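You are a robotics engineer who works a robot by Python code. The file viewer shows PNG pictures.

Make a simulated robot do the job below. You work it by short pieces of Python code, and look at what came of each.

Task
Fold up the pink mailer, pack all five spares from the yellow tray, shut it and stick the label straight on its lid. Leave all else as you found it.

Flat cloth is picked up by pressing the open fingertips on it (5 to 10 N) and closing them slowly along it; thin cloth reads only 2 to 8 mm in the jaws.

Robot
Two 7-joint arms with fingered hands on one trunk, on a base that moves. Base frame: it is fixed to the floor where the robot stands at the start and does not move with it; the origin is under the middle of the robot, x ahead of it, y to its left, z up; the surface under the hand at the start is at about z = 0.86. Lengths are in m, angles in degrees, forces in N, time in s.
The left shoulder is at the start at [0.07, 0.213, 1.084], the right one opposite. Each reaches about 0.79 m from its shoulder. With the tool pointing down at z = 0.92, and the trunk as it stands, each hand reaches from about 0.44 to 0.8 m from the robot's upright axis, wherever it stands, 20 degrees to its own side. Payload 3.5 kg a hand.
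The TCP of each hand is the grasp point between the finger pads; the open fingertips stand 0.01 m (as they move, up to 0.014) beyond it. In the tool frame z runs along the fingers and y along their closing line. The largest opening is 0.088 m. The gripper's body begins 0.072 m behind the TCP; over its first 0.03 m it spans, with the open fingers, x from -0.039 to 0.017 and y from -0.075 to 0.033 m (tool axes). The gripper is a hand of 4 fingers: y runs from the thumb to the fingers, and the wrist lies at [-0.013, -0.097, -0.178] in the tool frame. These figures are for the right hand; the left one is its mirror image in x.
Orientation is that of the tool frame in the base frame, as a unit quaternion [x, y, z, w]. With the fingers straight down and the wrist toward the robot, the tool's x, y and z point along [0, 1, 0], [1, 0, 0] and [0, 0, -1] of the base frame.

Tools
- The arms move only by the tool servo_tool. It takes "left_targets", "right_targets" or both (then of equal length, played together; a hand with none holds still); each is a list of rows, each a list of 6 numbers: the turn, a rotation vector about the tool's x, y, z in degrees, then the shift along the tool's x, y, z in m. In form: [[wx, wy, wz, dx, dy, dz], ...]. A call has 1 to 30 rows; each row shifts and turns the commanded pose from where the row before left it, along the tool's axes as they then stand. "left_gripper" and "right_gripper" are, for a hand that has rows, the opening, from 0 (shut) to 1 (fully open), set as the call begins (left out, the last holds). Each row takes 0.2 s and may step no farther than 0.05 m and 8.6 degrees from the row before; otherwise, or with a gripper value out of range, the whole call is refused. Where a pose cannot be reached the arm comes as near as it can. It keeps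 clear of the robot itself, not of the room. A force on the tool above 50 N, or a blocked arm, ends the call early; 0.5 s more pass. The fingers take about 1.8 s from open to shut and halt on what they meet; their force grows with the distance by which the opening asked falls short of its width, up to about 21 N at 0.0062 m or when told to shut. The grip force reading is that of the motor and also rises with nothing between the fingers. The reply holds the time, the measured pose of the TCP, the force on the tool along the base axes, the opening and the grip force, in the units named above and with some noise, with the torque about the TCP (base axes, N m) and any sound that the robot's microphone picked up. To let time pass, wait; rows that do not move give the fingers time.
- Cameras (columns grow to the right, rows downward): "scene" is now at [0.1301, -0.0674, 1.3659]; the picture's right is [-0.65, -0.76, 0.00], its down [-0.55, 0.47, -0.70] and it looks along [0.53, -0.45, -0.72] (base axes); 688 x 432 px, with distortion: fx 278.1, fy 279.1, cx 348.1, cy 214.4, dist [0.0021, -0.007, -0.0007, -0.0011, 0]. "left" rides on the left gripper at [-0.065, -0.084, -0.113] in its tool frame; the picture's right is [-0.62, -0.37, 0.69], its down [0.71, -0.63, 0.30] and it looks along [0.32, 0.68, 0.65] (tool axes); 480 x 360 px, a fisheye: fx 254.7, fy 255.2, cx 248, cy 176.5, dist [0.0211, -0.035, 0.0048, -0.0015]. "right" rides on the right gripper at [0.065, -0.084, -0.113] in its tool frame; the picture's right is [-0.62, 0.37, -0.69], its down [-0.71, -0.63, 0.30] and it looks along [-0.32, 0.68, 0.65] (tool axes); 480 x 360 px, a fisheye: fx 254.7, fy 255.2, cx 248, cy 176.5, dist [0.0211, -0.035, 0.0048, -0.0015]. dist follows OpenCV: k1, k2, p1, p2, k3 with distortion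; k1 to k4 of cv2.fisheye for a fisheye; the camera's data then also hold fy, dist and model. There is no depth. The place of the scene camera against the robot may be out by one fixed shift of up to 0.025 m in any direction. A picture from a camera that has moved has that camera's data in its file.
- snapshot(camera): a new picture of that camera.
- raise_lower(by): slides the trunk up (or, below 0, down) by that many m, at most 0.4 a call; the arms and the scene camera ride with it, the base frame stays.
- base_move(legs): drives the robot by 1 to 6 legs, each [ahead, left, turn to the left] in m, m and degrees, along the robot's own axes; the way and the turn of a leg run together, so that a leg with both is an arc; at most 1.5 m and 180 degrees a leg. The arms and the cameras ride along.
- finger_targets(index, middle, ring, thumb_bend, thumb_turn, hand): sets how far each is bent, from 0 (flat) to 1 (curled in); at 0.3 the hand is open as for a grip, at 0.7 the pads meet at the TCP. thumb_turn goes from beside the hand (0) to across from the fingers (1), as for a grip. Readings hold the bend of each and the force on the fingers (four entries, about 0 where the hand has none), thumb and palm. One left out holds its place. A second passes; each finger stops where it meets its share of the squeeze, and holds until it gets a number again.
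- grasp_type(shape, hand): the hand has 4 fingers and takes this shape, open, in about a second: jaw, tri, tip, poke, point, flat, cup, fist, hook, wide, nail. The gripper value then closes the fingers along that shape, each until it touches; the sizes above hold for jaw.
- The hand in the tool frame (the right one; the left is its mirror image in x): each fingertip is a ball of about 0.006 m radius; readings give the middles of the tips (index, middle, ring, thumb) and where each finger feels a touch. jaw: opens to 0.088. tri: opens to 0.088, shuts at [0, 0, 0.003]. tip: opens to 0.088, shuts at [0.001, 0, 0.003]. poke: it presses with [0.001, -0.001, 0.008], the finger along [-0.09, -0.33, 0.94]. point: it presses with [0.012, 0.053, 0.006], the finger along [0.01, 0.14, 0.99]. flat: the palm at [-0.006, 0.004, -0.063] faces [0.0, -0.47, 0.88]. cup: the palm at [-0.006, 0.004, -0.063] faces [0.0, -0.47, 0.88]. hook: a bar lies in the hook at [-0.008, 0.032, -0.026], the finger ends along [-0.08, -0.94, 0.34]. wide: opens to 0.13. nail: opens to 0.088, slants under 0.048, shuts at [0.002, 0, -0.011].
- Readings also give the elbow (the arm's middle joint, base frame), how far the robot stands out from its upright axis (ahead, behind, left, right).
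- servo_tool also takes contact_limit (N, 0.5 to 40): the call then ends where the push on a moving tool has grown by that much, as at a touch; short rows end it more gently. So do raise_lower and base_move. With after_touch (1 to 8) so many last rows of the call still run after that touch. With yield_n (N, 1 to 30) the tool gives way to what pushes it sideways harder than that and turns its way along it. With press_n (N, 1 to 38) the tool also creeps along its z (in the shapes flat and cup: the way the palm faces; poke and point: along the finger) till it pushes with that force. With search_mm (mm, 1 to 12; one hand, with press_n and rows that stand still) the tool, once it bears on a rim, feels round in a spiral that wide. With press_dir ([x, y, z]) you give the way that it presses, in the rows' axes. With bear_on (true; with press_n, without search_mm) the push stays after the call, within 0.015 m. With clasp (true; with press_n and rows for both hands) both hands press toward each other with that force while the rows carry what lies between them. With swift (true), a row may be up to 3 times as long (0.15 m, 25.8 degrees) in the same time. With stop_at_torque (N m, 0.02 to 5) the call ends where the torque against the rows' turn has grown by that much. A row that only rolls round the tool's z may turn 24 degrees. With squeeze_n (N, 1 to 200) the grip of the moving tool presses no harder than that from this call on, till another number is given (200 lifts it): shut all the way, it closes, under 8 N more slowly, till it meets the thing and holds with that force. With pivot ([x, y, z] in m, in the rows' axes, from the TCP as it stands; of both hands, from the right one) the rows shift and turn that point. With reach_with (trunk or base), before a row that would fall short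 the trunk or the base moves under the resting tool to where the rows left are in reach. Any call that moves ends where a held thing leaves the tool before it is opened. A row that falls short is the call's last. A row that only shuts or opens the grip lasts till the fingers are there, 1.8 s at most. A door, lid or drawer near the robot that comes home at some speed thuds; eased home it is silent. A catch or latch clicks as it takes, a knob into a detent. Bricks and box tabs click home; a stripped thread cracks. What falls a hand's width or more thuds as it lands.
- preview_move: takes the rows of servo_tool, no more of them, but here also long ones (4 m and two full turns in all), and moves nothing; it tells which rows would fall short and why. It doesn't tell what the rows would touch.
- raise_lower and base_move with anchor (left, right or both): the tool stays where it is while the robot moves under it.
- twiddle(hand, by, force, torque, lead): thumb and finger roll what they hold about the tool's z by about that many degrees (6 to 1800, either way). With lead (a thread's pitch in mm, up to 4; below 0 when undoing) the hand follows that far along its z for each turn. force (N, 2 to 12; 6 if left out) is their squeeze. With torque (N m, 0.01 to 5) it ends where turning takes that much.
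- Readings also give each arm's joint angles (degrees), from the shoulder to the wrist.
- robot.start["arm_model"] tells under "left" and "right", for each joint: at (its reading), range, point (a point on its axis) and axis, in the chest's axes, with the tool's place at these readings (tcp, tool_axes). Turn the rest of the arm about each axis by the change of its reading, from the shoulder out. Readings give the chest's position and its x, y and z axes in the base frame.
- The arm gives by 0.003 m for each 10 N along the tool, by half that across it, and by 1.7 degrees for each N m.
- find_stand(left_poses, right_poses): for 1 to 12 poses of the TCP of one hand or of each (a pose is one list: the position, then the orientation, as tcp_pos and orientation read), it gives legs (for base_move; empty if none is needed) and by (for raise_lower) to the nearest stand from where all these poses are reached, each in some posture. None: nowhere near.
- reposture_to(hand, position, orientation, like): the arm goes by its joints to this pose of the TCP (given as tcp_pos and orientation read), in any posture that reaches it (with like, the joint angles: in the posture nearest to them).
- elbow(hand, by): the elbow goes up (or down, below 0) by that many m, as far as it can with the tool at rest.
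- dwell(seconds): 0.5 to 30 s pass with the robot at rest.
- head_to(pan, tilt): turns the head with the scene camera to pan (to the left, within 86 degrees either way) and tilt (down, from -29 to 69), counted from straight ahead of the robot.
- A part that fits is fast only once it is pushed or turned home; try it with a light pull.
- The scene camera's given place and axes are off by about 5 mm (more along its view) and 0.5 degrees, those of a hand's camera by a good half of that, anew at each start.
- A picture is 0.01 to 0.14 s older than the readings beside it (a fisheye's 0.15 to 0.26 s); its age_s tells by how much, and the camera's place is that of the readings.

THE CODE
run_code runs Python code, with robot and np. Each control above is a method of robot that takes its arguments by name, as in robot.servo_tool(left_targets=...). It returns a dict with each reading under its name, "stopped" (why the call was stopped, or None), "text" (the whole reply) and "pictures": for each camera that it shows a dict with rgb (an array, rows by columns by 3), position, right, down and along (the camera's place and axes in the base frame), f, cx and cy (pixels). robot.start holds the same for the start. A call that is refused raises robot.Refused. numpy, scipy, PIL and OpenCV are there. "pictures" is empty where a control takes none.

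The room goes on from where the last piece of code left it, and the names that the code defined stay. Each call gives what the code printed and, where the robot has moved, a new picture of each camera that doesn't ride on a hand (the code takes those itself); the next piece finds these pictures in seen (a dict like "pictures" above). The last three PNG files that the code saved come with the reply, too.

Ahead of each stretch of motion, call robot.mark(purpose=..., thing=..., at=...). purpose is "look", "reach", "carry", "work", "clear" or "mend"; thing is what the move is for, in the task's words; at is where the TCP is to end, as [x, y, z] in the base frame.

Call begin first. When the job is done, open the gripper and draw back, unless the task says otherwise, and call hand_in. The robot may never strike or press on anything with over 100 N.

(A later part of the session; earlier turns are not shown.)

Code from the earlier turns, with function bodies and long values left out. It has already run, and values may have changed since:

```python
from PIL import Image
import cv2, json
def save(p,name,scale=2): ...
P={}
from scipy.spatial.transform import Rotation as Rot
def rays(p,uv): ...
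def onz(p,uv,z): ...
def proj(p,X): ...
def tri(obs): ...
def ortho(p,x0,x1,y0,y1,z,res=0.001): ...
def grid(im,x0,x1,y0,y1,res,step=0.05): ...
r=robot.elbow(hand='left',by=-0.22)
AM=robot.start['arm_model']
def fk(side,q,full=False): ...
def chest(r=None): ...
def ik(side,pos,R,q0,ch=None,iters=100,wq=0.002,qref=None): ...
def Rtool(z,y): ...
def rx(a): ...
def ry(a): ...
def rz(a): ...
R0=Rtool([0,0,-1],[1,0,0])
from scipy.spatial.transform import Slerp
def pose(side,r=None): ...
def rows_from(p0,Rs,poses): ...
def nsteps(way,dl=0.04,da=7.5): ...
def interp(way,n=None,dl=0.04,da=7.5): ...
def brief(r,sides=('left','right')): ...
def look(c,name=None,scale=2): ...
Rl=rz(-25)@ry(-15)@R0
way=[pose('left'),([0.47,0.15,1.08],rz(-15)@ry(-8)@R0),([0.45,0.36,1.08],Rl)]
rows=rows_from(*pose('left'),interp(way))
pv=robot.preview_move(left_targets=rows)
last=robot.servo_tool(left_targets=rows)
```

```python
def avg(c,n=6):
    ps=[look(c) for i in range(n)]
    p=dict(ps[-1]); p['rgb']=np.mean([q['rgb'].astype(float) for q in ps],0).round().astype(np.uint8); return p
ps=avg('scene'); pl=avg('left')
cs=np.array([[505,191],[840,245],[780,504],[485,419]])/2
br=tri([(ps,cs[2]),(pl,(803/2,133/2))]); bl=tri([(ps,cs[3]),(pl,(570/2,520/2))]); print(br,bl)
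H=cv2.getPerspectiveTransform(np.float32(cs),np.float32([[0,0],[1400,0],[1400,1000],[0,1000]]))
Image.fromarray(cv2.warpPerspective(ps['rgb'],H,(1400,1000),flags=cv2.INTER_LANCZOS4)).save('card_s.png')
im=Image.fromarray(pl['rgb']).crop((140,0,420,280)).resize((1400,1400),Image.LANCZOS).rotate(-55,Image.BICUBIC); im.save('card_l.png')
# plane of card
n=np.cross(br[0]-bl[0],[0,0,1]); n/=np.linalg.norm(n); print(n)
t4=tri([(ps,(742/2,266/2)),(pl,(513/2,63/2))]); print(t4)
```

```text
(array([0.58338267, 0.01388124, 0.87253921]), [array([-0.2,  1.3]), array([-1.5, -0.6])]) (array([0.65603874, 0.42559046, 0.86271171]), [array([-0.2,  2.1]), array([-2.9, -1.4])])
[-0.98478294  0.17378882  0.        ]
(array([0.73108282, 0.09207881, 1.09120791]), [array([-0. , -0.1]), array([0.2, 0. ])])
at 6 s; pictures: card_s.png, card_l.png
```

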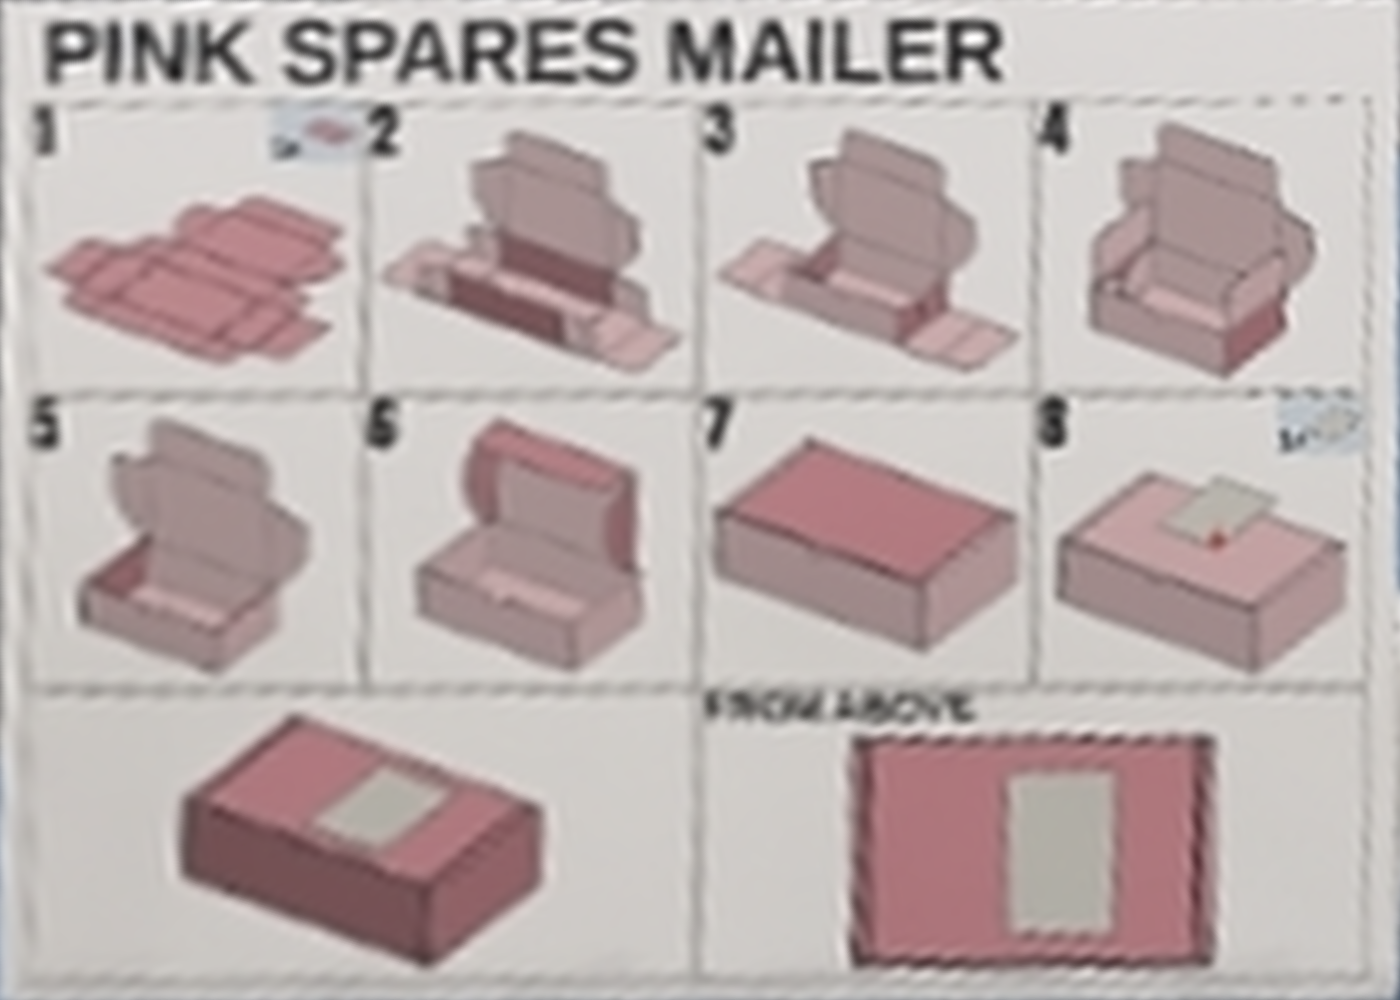

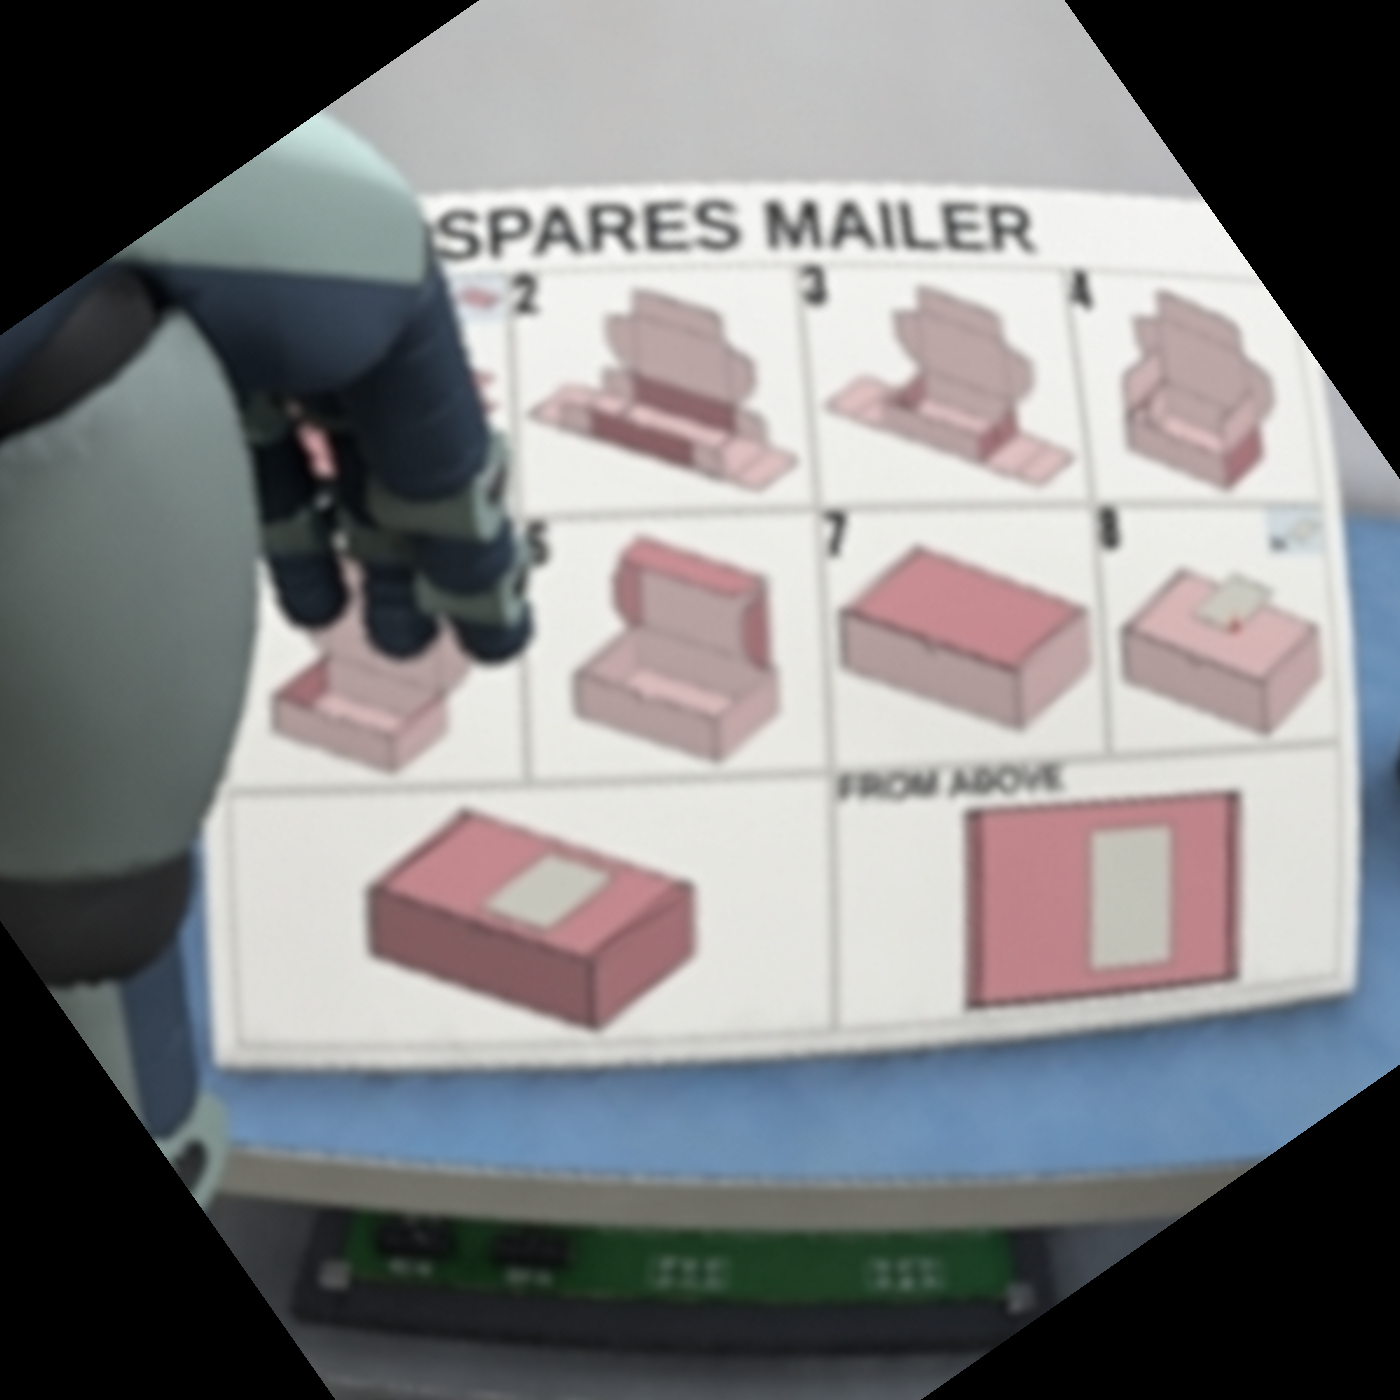

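```python
P['s3']=ps; pr=avg('right'); P['r3']=pr
def crop(p,box,scale,name,marks=None):
    im=np.array(Image.fromarray(p['rgb']).crop(box).resize(((box[2]-box[0])*scale,(box[3]-box[1])*scale),Image.LANCZOS))
    for x in range((box[0]//20+1)*20,box[2],20):
        u=int((x+0.5-box[0])*scale); cv2.line(im,(u,0),(u,8),(255,255,0),1); cv2.putText(im,str(x),(u-14,22),0,0.42,(255,255,0),1)
    for y in range((box[1]//20+1)*20,box[3],20):
        v=int((y+0.5-box[1])*scale); cv2.line(im,(0,v),(8,v),(255,255,0),1); cv2.putText(im,str(y),(10,v+4),0,0.42,(255,255,0),1)
    if marks is not None:
        for m in marks:
            uv=proj(p,m)
            pts=((uv+0.5-np.array(box[:2]))*scale).round().astype(np.int32)
            if len(pts)==1: cv2.drawMarker(im,tuple(int(a) for a in pts[0]),(0,255,0),cv2.MARKER_CROSS,12,1)
            else: cv2.polylines(im,[pts],False,(0,255,0),1,cv2.LINE_AA)
    Image.fromarray(im).save(name)
crop(P['scene'],(265,110,505,265),6,'a.png')
crop(ps,(490,190,688,425),5,'b.png')
crop(pr,(50,60,320,360),4,'c.png')
```

```text
at 6 s; pictures: a.png, b.png, c.png
```

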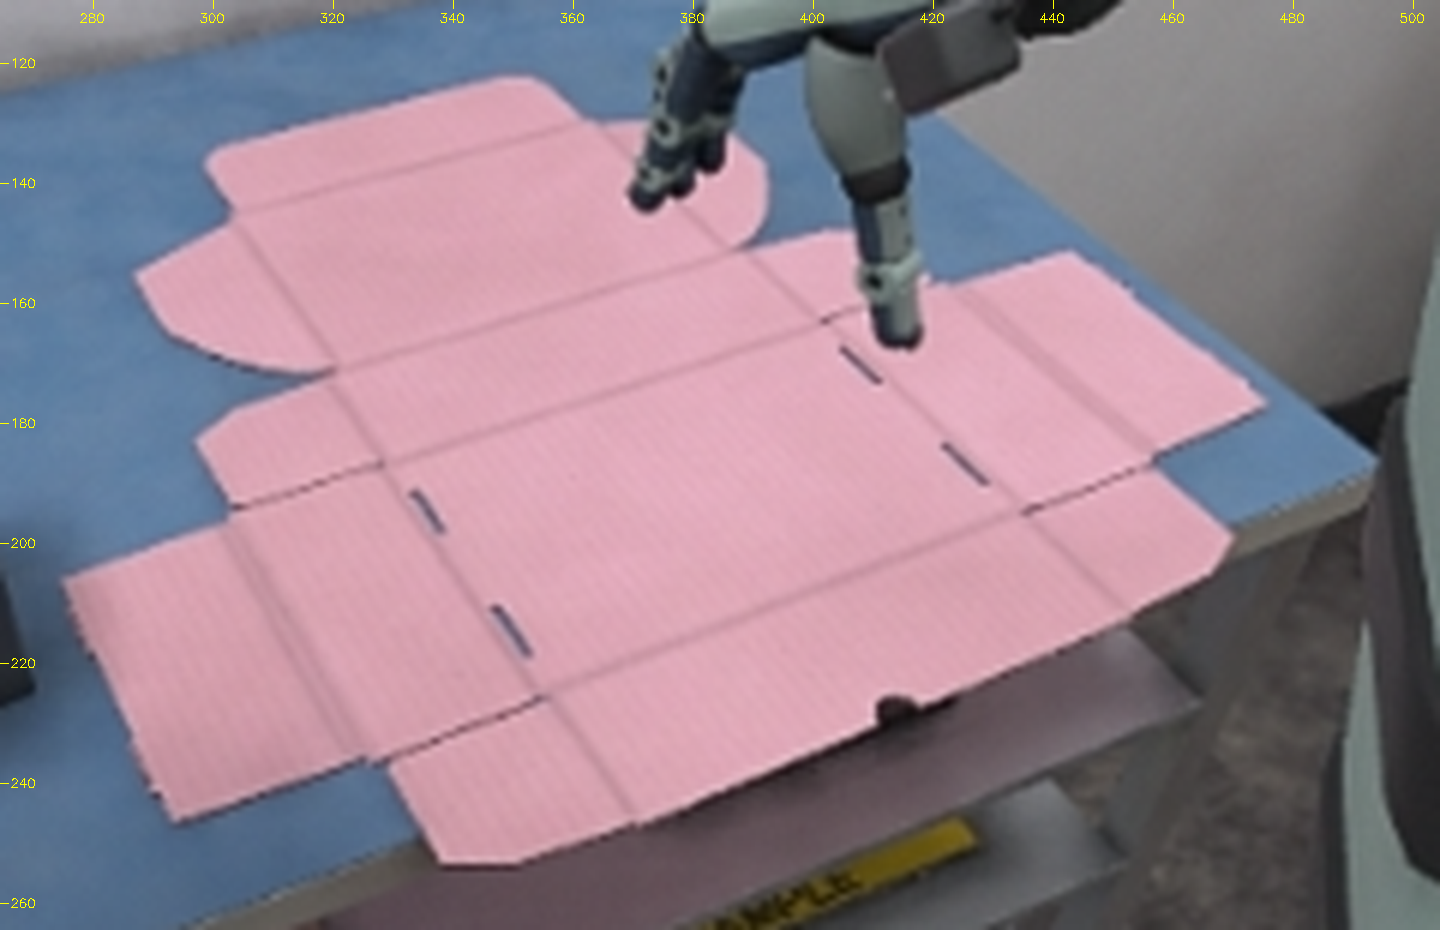

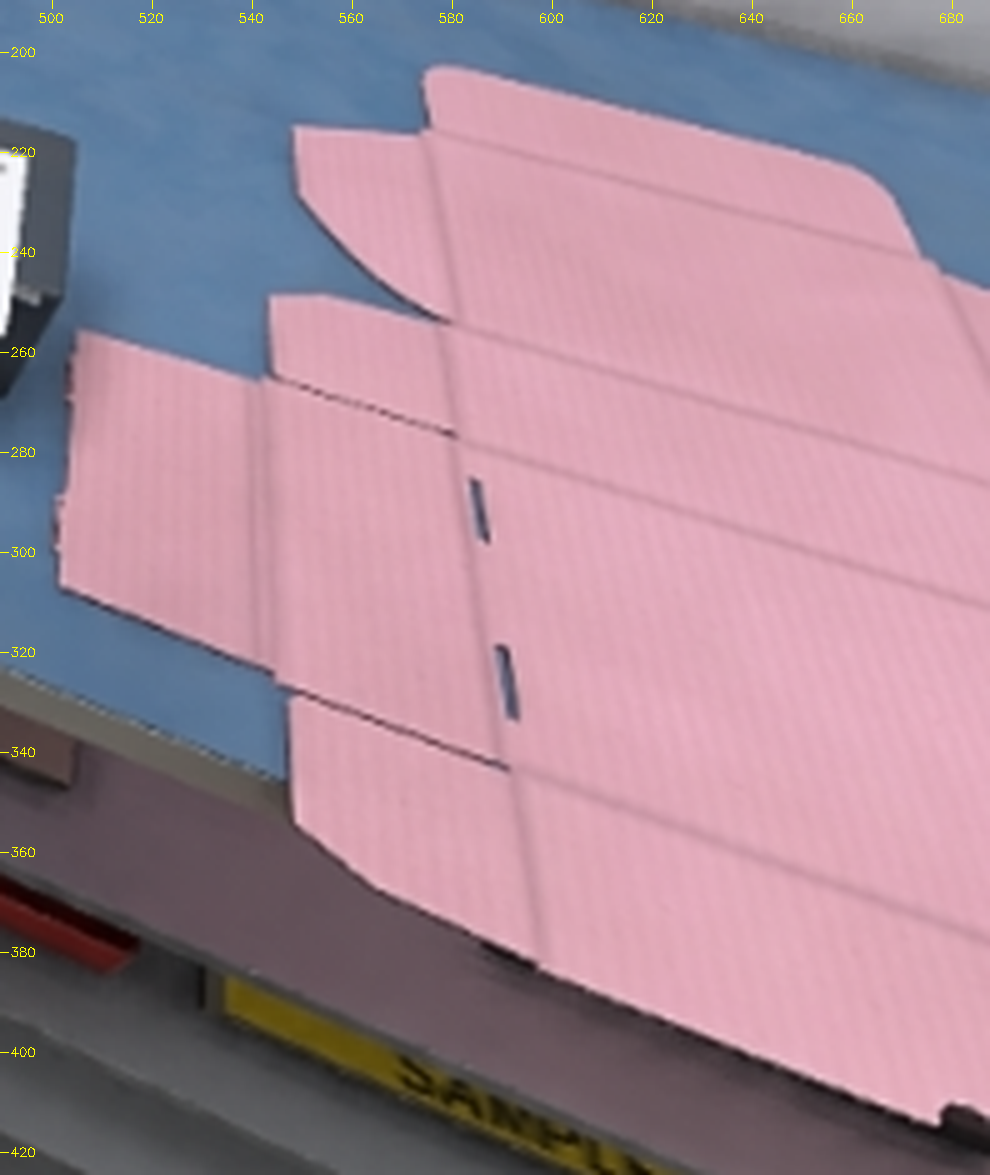

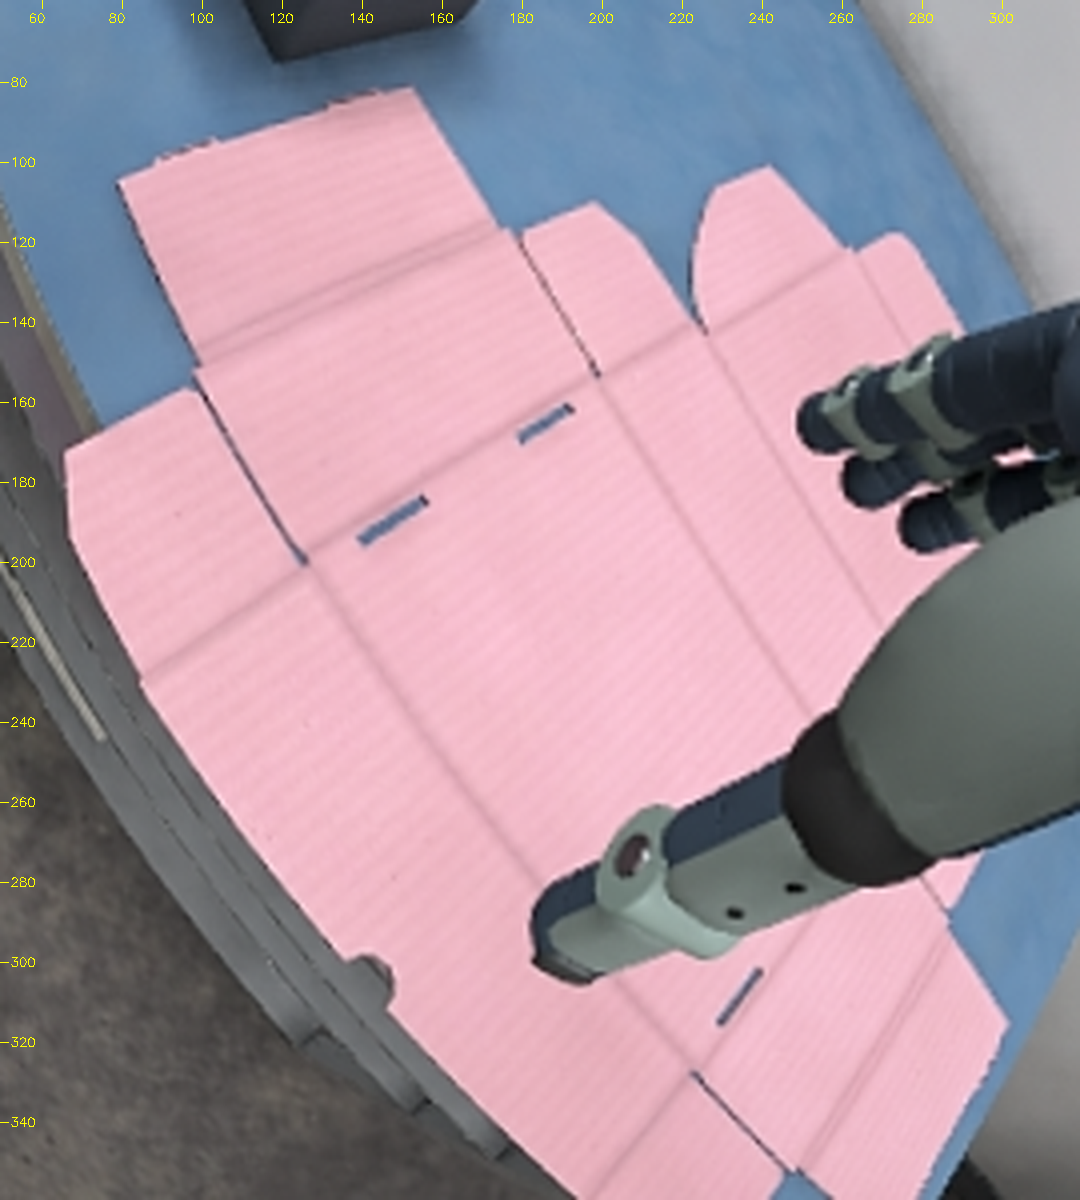

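```python
# table/box frame (first estimate)
O=np.array([0.512,-0.509,0.862]); YAW=-13.7
def W(u,v,w): return O+rz(YAW)@np.array([u,v,w],float)
def WR(R): return rz(YAW)@R
FD=np.array([0,0.88,0.47]); FD/=np.linalg.norm(FD); PN=np.array([0,-FD[2],FD[1]])
def Rflat(fdir,palm):
    f=np.array(fdir,float); f/=np.linalg.norm(f); n=np.array(palm,float); n=n-f*(n@f); n/=np.linalg.norm(n)
    return np.stack([f,n,np.cross(f,n)],1)@np.stack([FD,PN,np.cross(FD,PN)],1).T
def dirv(yaw,pitch): # pitch down positive
    return np.array([np.cos(np.radians(yaw))*np.cos(np.radians(pitch)),np.sin(np.radians(yaw))*np.cos(np.radians(pitch)),-np.sin(np.radians(pitch))])
def ikbest(side,pos,R,ch,seeds=None):
    sg=1 if side=='left' else -1
    seeds=seeds or [[60,40,40*sg,90,0,0,0],[130,40,70*sg,90,60*sg,-10,-20*sg],[20,30,0,100,0,0,90*sg],[20,30,0,100,0,0,-90*sg]]
    best=None
    rg=np.array(AM[side]['range'])
    for s in seeds:
        q,e,ea=ik(side,pos,R,s,ch,iters=40,qref=rg.mean(1),wq=0.001)
        mg=np.min(np.minimum(q-rg[:,0],rg[:,1]-q))
        sc=e*1000+ea-min(mg,20)*0.05
        if best is None or sc<best[0]: best=(sc,q,e,ea,mg)
    return best[1:]
TIPF=np.array([-0.009,0.089,-0.017])
def flatpose(tip,R): return W(*tip)-WR(R)@TIPF,WR(R)
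tests={
 'hold':('left',W(0,0.07,0.009),WR(rz(-70)@R0)),
 'front0':('right',*flatpose([-0.135,-0.02,-0.012],Rflat(dirv(40,15),[0,0,-1]))),
 'front1':('right',*flatpose([-0.05,-0.02,0.05],Rflat(dirv(40,25),[0,0,-1]))),
 'wing':('right',*flatpose([0.255,-0.19,0.006],Rflat(dirv(55,35),[0,0,1]))),
 'lidup':('right',*flatpose([0.05,-0.09,0.1],Rflat(dirv(85,10),[-1,0,0.3]))),
 'sideR':('right',W(0,-0.12,0.05),WR(rz(90)@R0)),
 'sideL':('left',W(0,0.12,0.05),WR(rz(-90)@R0)),
}
for D in [0.50,0.56]:
  for lift in [0.0,0.1,0.19]:
    ch=(np.r_[W(-D,-0.02,0)[:2],1.083+lift],rz(YAW))
    out=[]
    for k,(s,p_,R_) in tests.items():
        q,e,ea,mg=ikbest(s,p_,R_,ch); out.append('%s %.0f/%.0f/m%.0f'%(k,e*1000,ea,mg))
    print(D,lift,' | '.join(out))
```

```text
0.5 0.0 hold 0/0/m39 | front0 44/6/m2 | front1 0/0/m3 | wing 0/0/m25 | lidup 0/0/m28 | sideR 0/0/m36 | sideL 0/0/m35
0.5 0.1 hold 0/0/m38 | front0 0/0/m7 | front1 0/0/m9 | wing 12/3/m9 | lidup 0/0/m23 | sideR 0/0/m33 | sideL 0/0/m36
0.5 0.19 hold 0/0/m32 | front0 0/0/m23 | front1 0/0/m20 | wing 34/8/m9 | lidup 3/1/m7 | sideR 0/0/m30 | sideL 0/0/m33
0.56 0.0 hold 0/0/m33 | front0 6/1/m2 | front1 0/0/m16 | wing 29/7/m9 | lidup 0/0/m7 | sideR 0/0/m31 | sideL 0/0/m36
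0.56 0.1 hold 0/0/m30 | front0 0/0/m14 | front1 0/0/m21 | wing 45/11/m9 | lidup 13/3/m7 | sideR 0/0/m29 | sideL 0/0/m33
0.56 0.19 hold 0/0/m26 | front0 0/0/m33 | front1 0/0/m31 | wing 68/15/m9 | lidup 32/8/m9 | sideR 0/0/m27 | sideL 0/0/m33
at 6 s; pictures: none, as the robot has not moved
```

```python
def leg_to(xy,hd):
    x,y,h=last['robot x, y, heading']
    d=(rz(-h)@np.r_[np.array(xy)-[x,y],0])[:2]; th=np.radians(hd-h)
    if abs(th)>1e-4:
        V=np.array([[np.sin(th),-(1-np.cos(th))],[1-np.cos(th),np.sin(th)]])/th; d=np.linalg.solve(V,d)
    return [float(d[0]),float(d[1]),float(hd-h)]
robot.mark(purpose='reach',thing='pink mailer',at=[0.535,-0.16,1.18])
last=robot.raise_lower(by=0.1)
lg=leg_to(W(-0.51,-0.02,0)[:2],YAW); print(lg)
last=robot.base_move(legs=[lg]); brief(last)
last=robot.head_to(pan=0,tilt=52); print(last['text'])
P['s4']=avg('scene'); save(P['s4'],'s4.png')
P['l4']=avg('left',3); save(P['l4'],'l4.png')
P['r4']=avg('right',3); save(P['r4'],'r4.png'); S4=last
```

```text
[0.06024832782598025, -0.40631151527513915, -13.6]
t 11.1 stopped: None
  left pos [0.5324, -0.1745, 1.1827] F [0.7, 0.2, 1.2] w 0.0876 g 0.1 ff [0.1, 0.0, 0.0, 0.0, 0.0, 0.0] q [153.8, 84.3, 67.7, 108.6, 73.9, -16.5, -81.0]
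  right pos [0.2945, -0.9181, 1.1851] F [-0.4, 0.2, -0.1] w 0.0873 g 0.0 ff [0.0, 0.0, 0.0, 0.1, 0.1, 0.1] q [168.0, -2.3, -60.1, 113.3, -48.8, -27.6, -20.1]
time: 12.2
left_tcp_pos: [0.532, -0.1732, 1.1818]
left_orientation: [0.896, 0.424, 0.057, 0.118]
left_ft_force: [0.7, -0.2, 0.4]
left_wrist_torque: [0.01, -0.02, 0.0]
left_width: 0.0876
left_grip_force: 0.0
left_shape: jaw
left_bend: [0.3, 0.3, 0.3, 0.3, 0.97]
left_finger forces: [0.0, 0.1, 0.0, 0.1, 0.0, 0.0]
left_fingertips: [[-0.0051, 0.0492, 0.0021], [0.0085, 0.0503, 0.0028], [0.023, 0.0501, -0.0007], [-0.0006, -0.0503, 0.0015]]
left_joint angles: [153.8, 84.3, 67.7, 108.6, 73.9, -16.5, -81.0]
left_elbow: [0.2318, 0.0456, 1.2302]
right_tcp_pos: [0.2936, -0.9158, 1.1854]
right_orientation: [0.789, 0.614, -0.001, -0.001]
right_ft_force: [-0.1, -0.1, -0.2]
right_wrist_torque: [0.01, 0.02, 0.0]
right_width: 0.0873
right_grip_force: 0.2
right_shape: jaw
right_bend: [0.3, 0.3, 0.3, 0.3, 0.97]
right_finger forces: [0.0, 0.1, 0.1, 0.1, 0.0, 0.1]
right_fingertips: [[0.0047, 0.0486, 0.0018], [-0.0095, 0.0499, 0.0027], [-0.0228, 0.0507, -0.0008], [0.0001, -0.0501, 0.0015]]
right_joint angles: [168.1, -2.4, -60.1, 113.4, -48.8, -27.6, -20.1]
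right_elbow: [0.0896, -0.6734, 1.47]
trunk travel left (down, up): [-0.747, 0.093]
robot x, y, heading: [0.0077, -0.4194, -14.2]
stands out: [0.513, 0.265, 0.567, 0.47]
chest position: [0.0083, -0.4176, 1.1836]
chest axes: [[0.9695, -0.2451, -0.0019], [0.2451, 0.9695, -0.0008], [0.002, 0.0003, 1.0]]
head pan, tilt: [0.0, 52.1]
at 12 s; pictures: scene, s4.png, l4.png, r4.png
```

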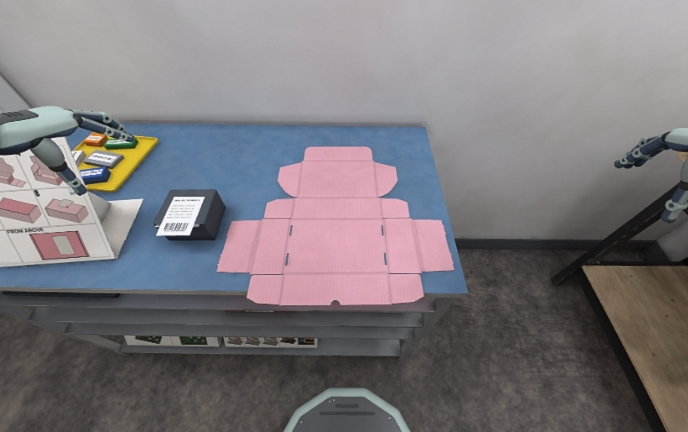

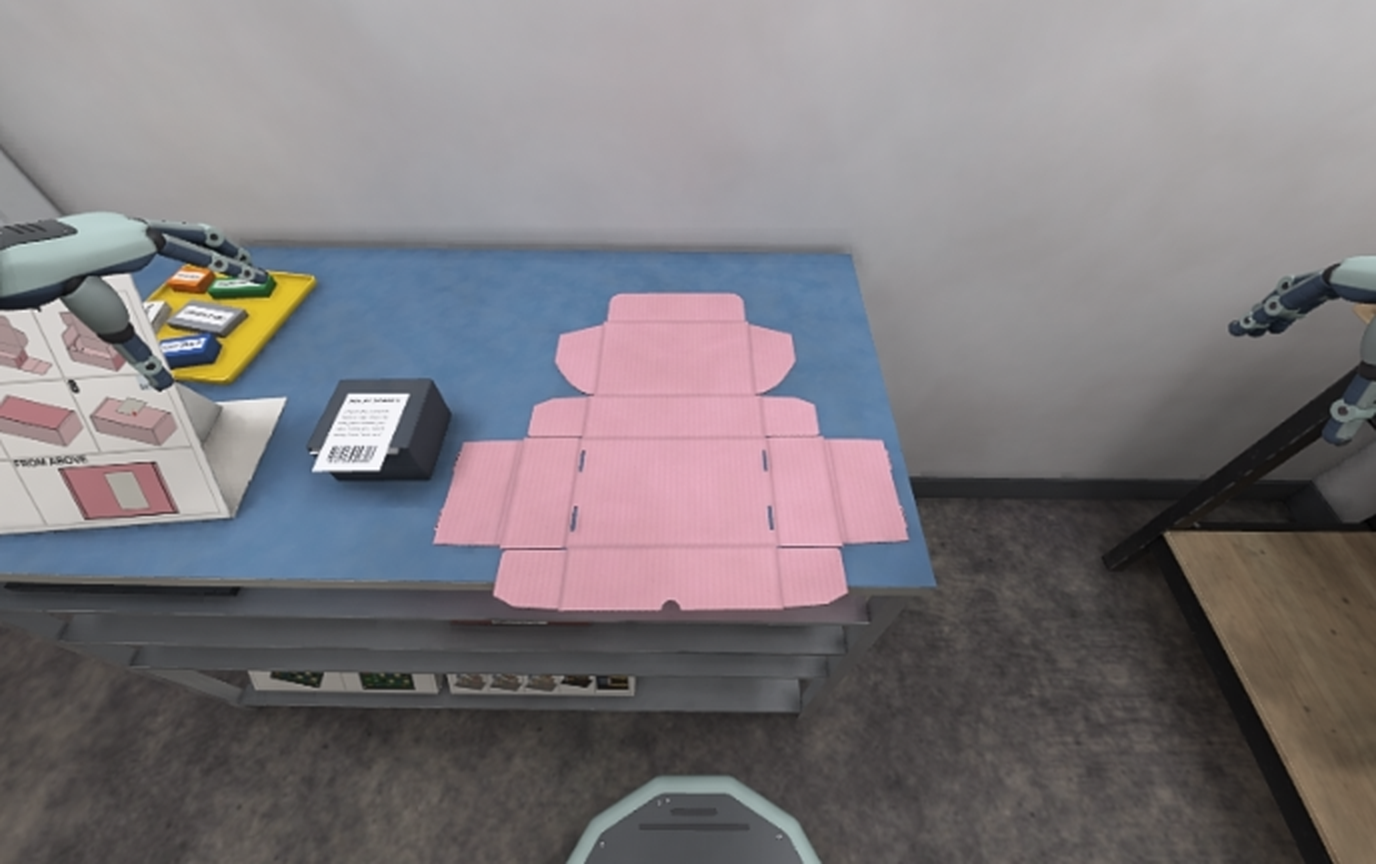

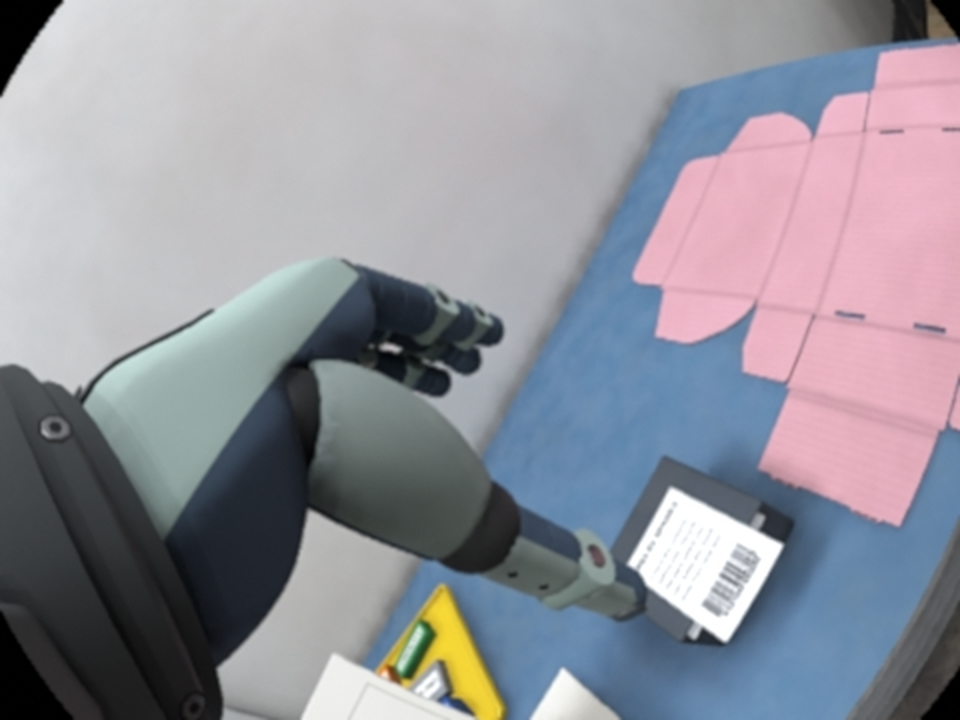

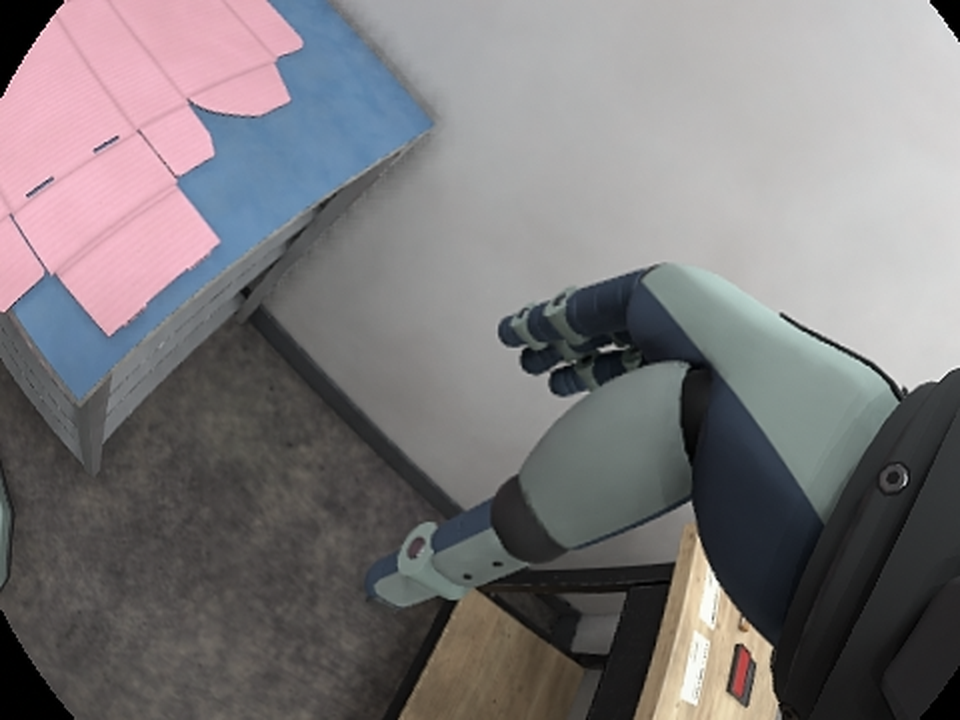

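```python
def orthoB(p,u0,u1,v0,v1,w=0.0,res=0.0005,step=0.05,lab=True):
    us=np.arange(u1,u0,-res); vs=np.arange(v1,v0,-res)
    V,U=np.meshgrid(vs,us)
    pts=np.stack([U.ravel(),V.ravel(),np.full(U.size,w)],1)@rz(YAW).T+O
    uv=proj(p,pts).astype(np.float32)
    im=cv2.remap(p['rgb'],uv[:,0].reshape(U.shape),uv[:,1].reshape(U.shape),cv2.INTER_CUBIC)
    return grid(im,u0,u1,v0,v1,res,step) if lab else im
def B(X): return (np.array(X)-O)@rz(YAW)
for n in ['s4','r4','l4']:
    Image.fromarray(orthoB(P[n],-0.18,0.42,-0.35,0.35)).save('o_'+n+'.png')
```

```text
at 12 s; pictures: o_s4.png, o_r4.png, o_l4.png
```

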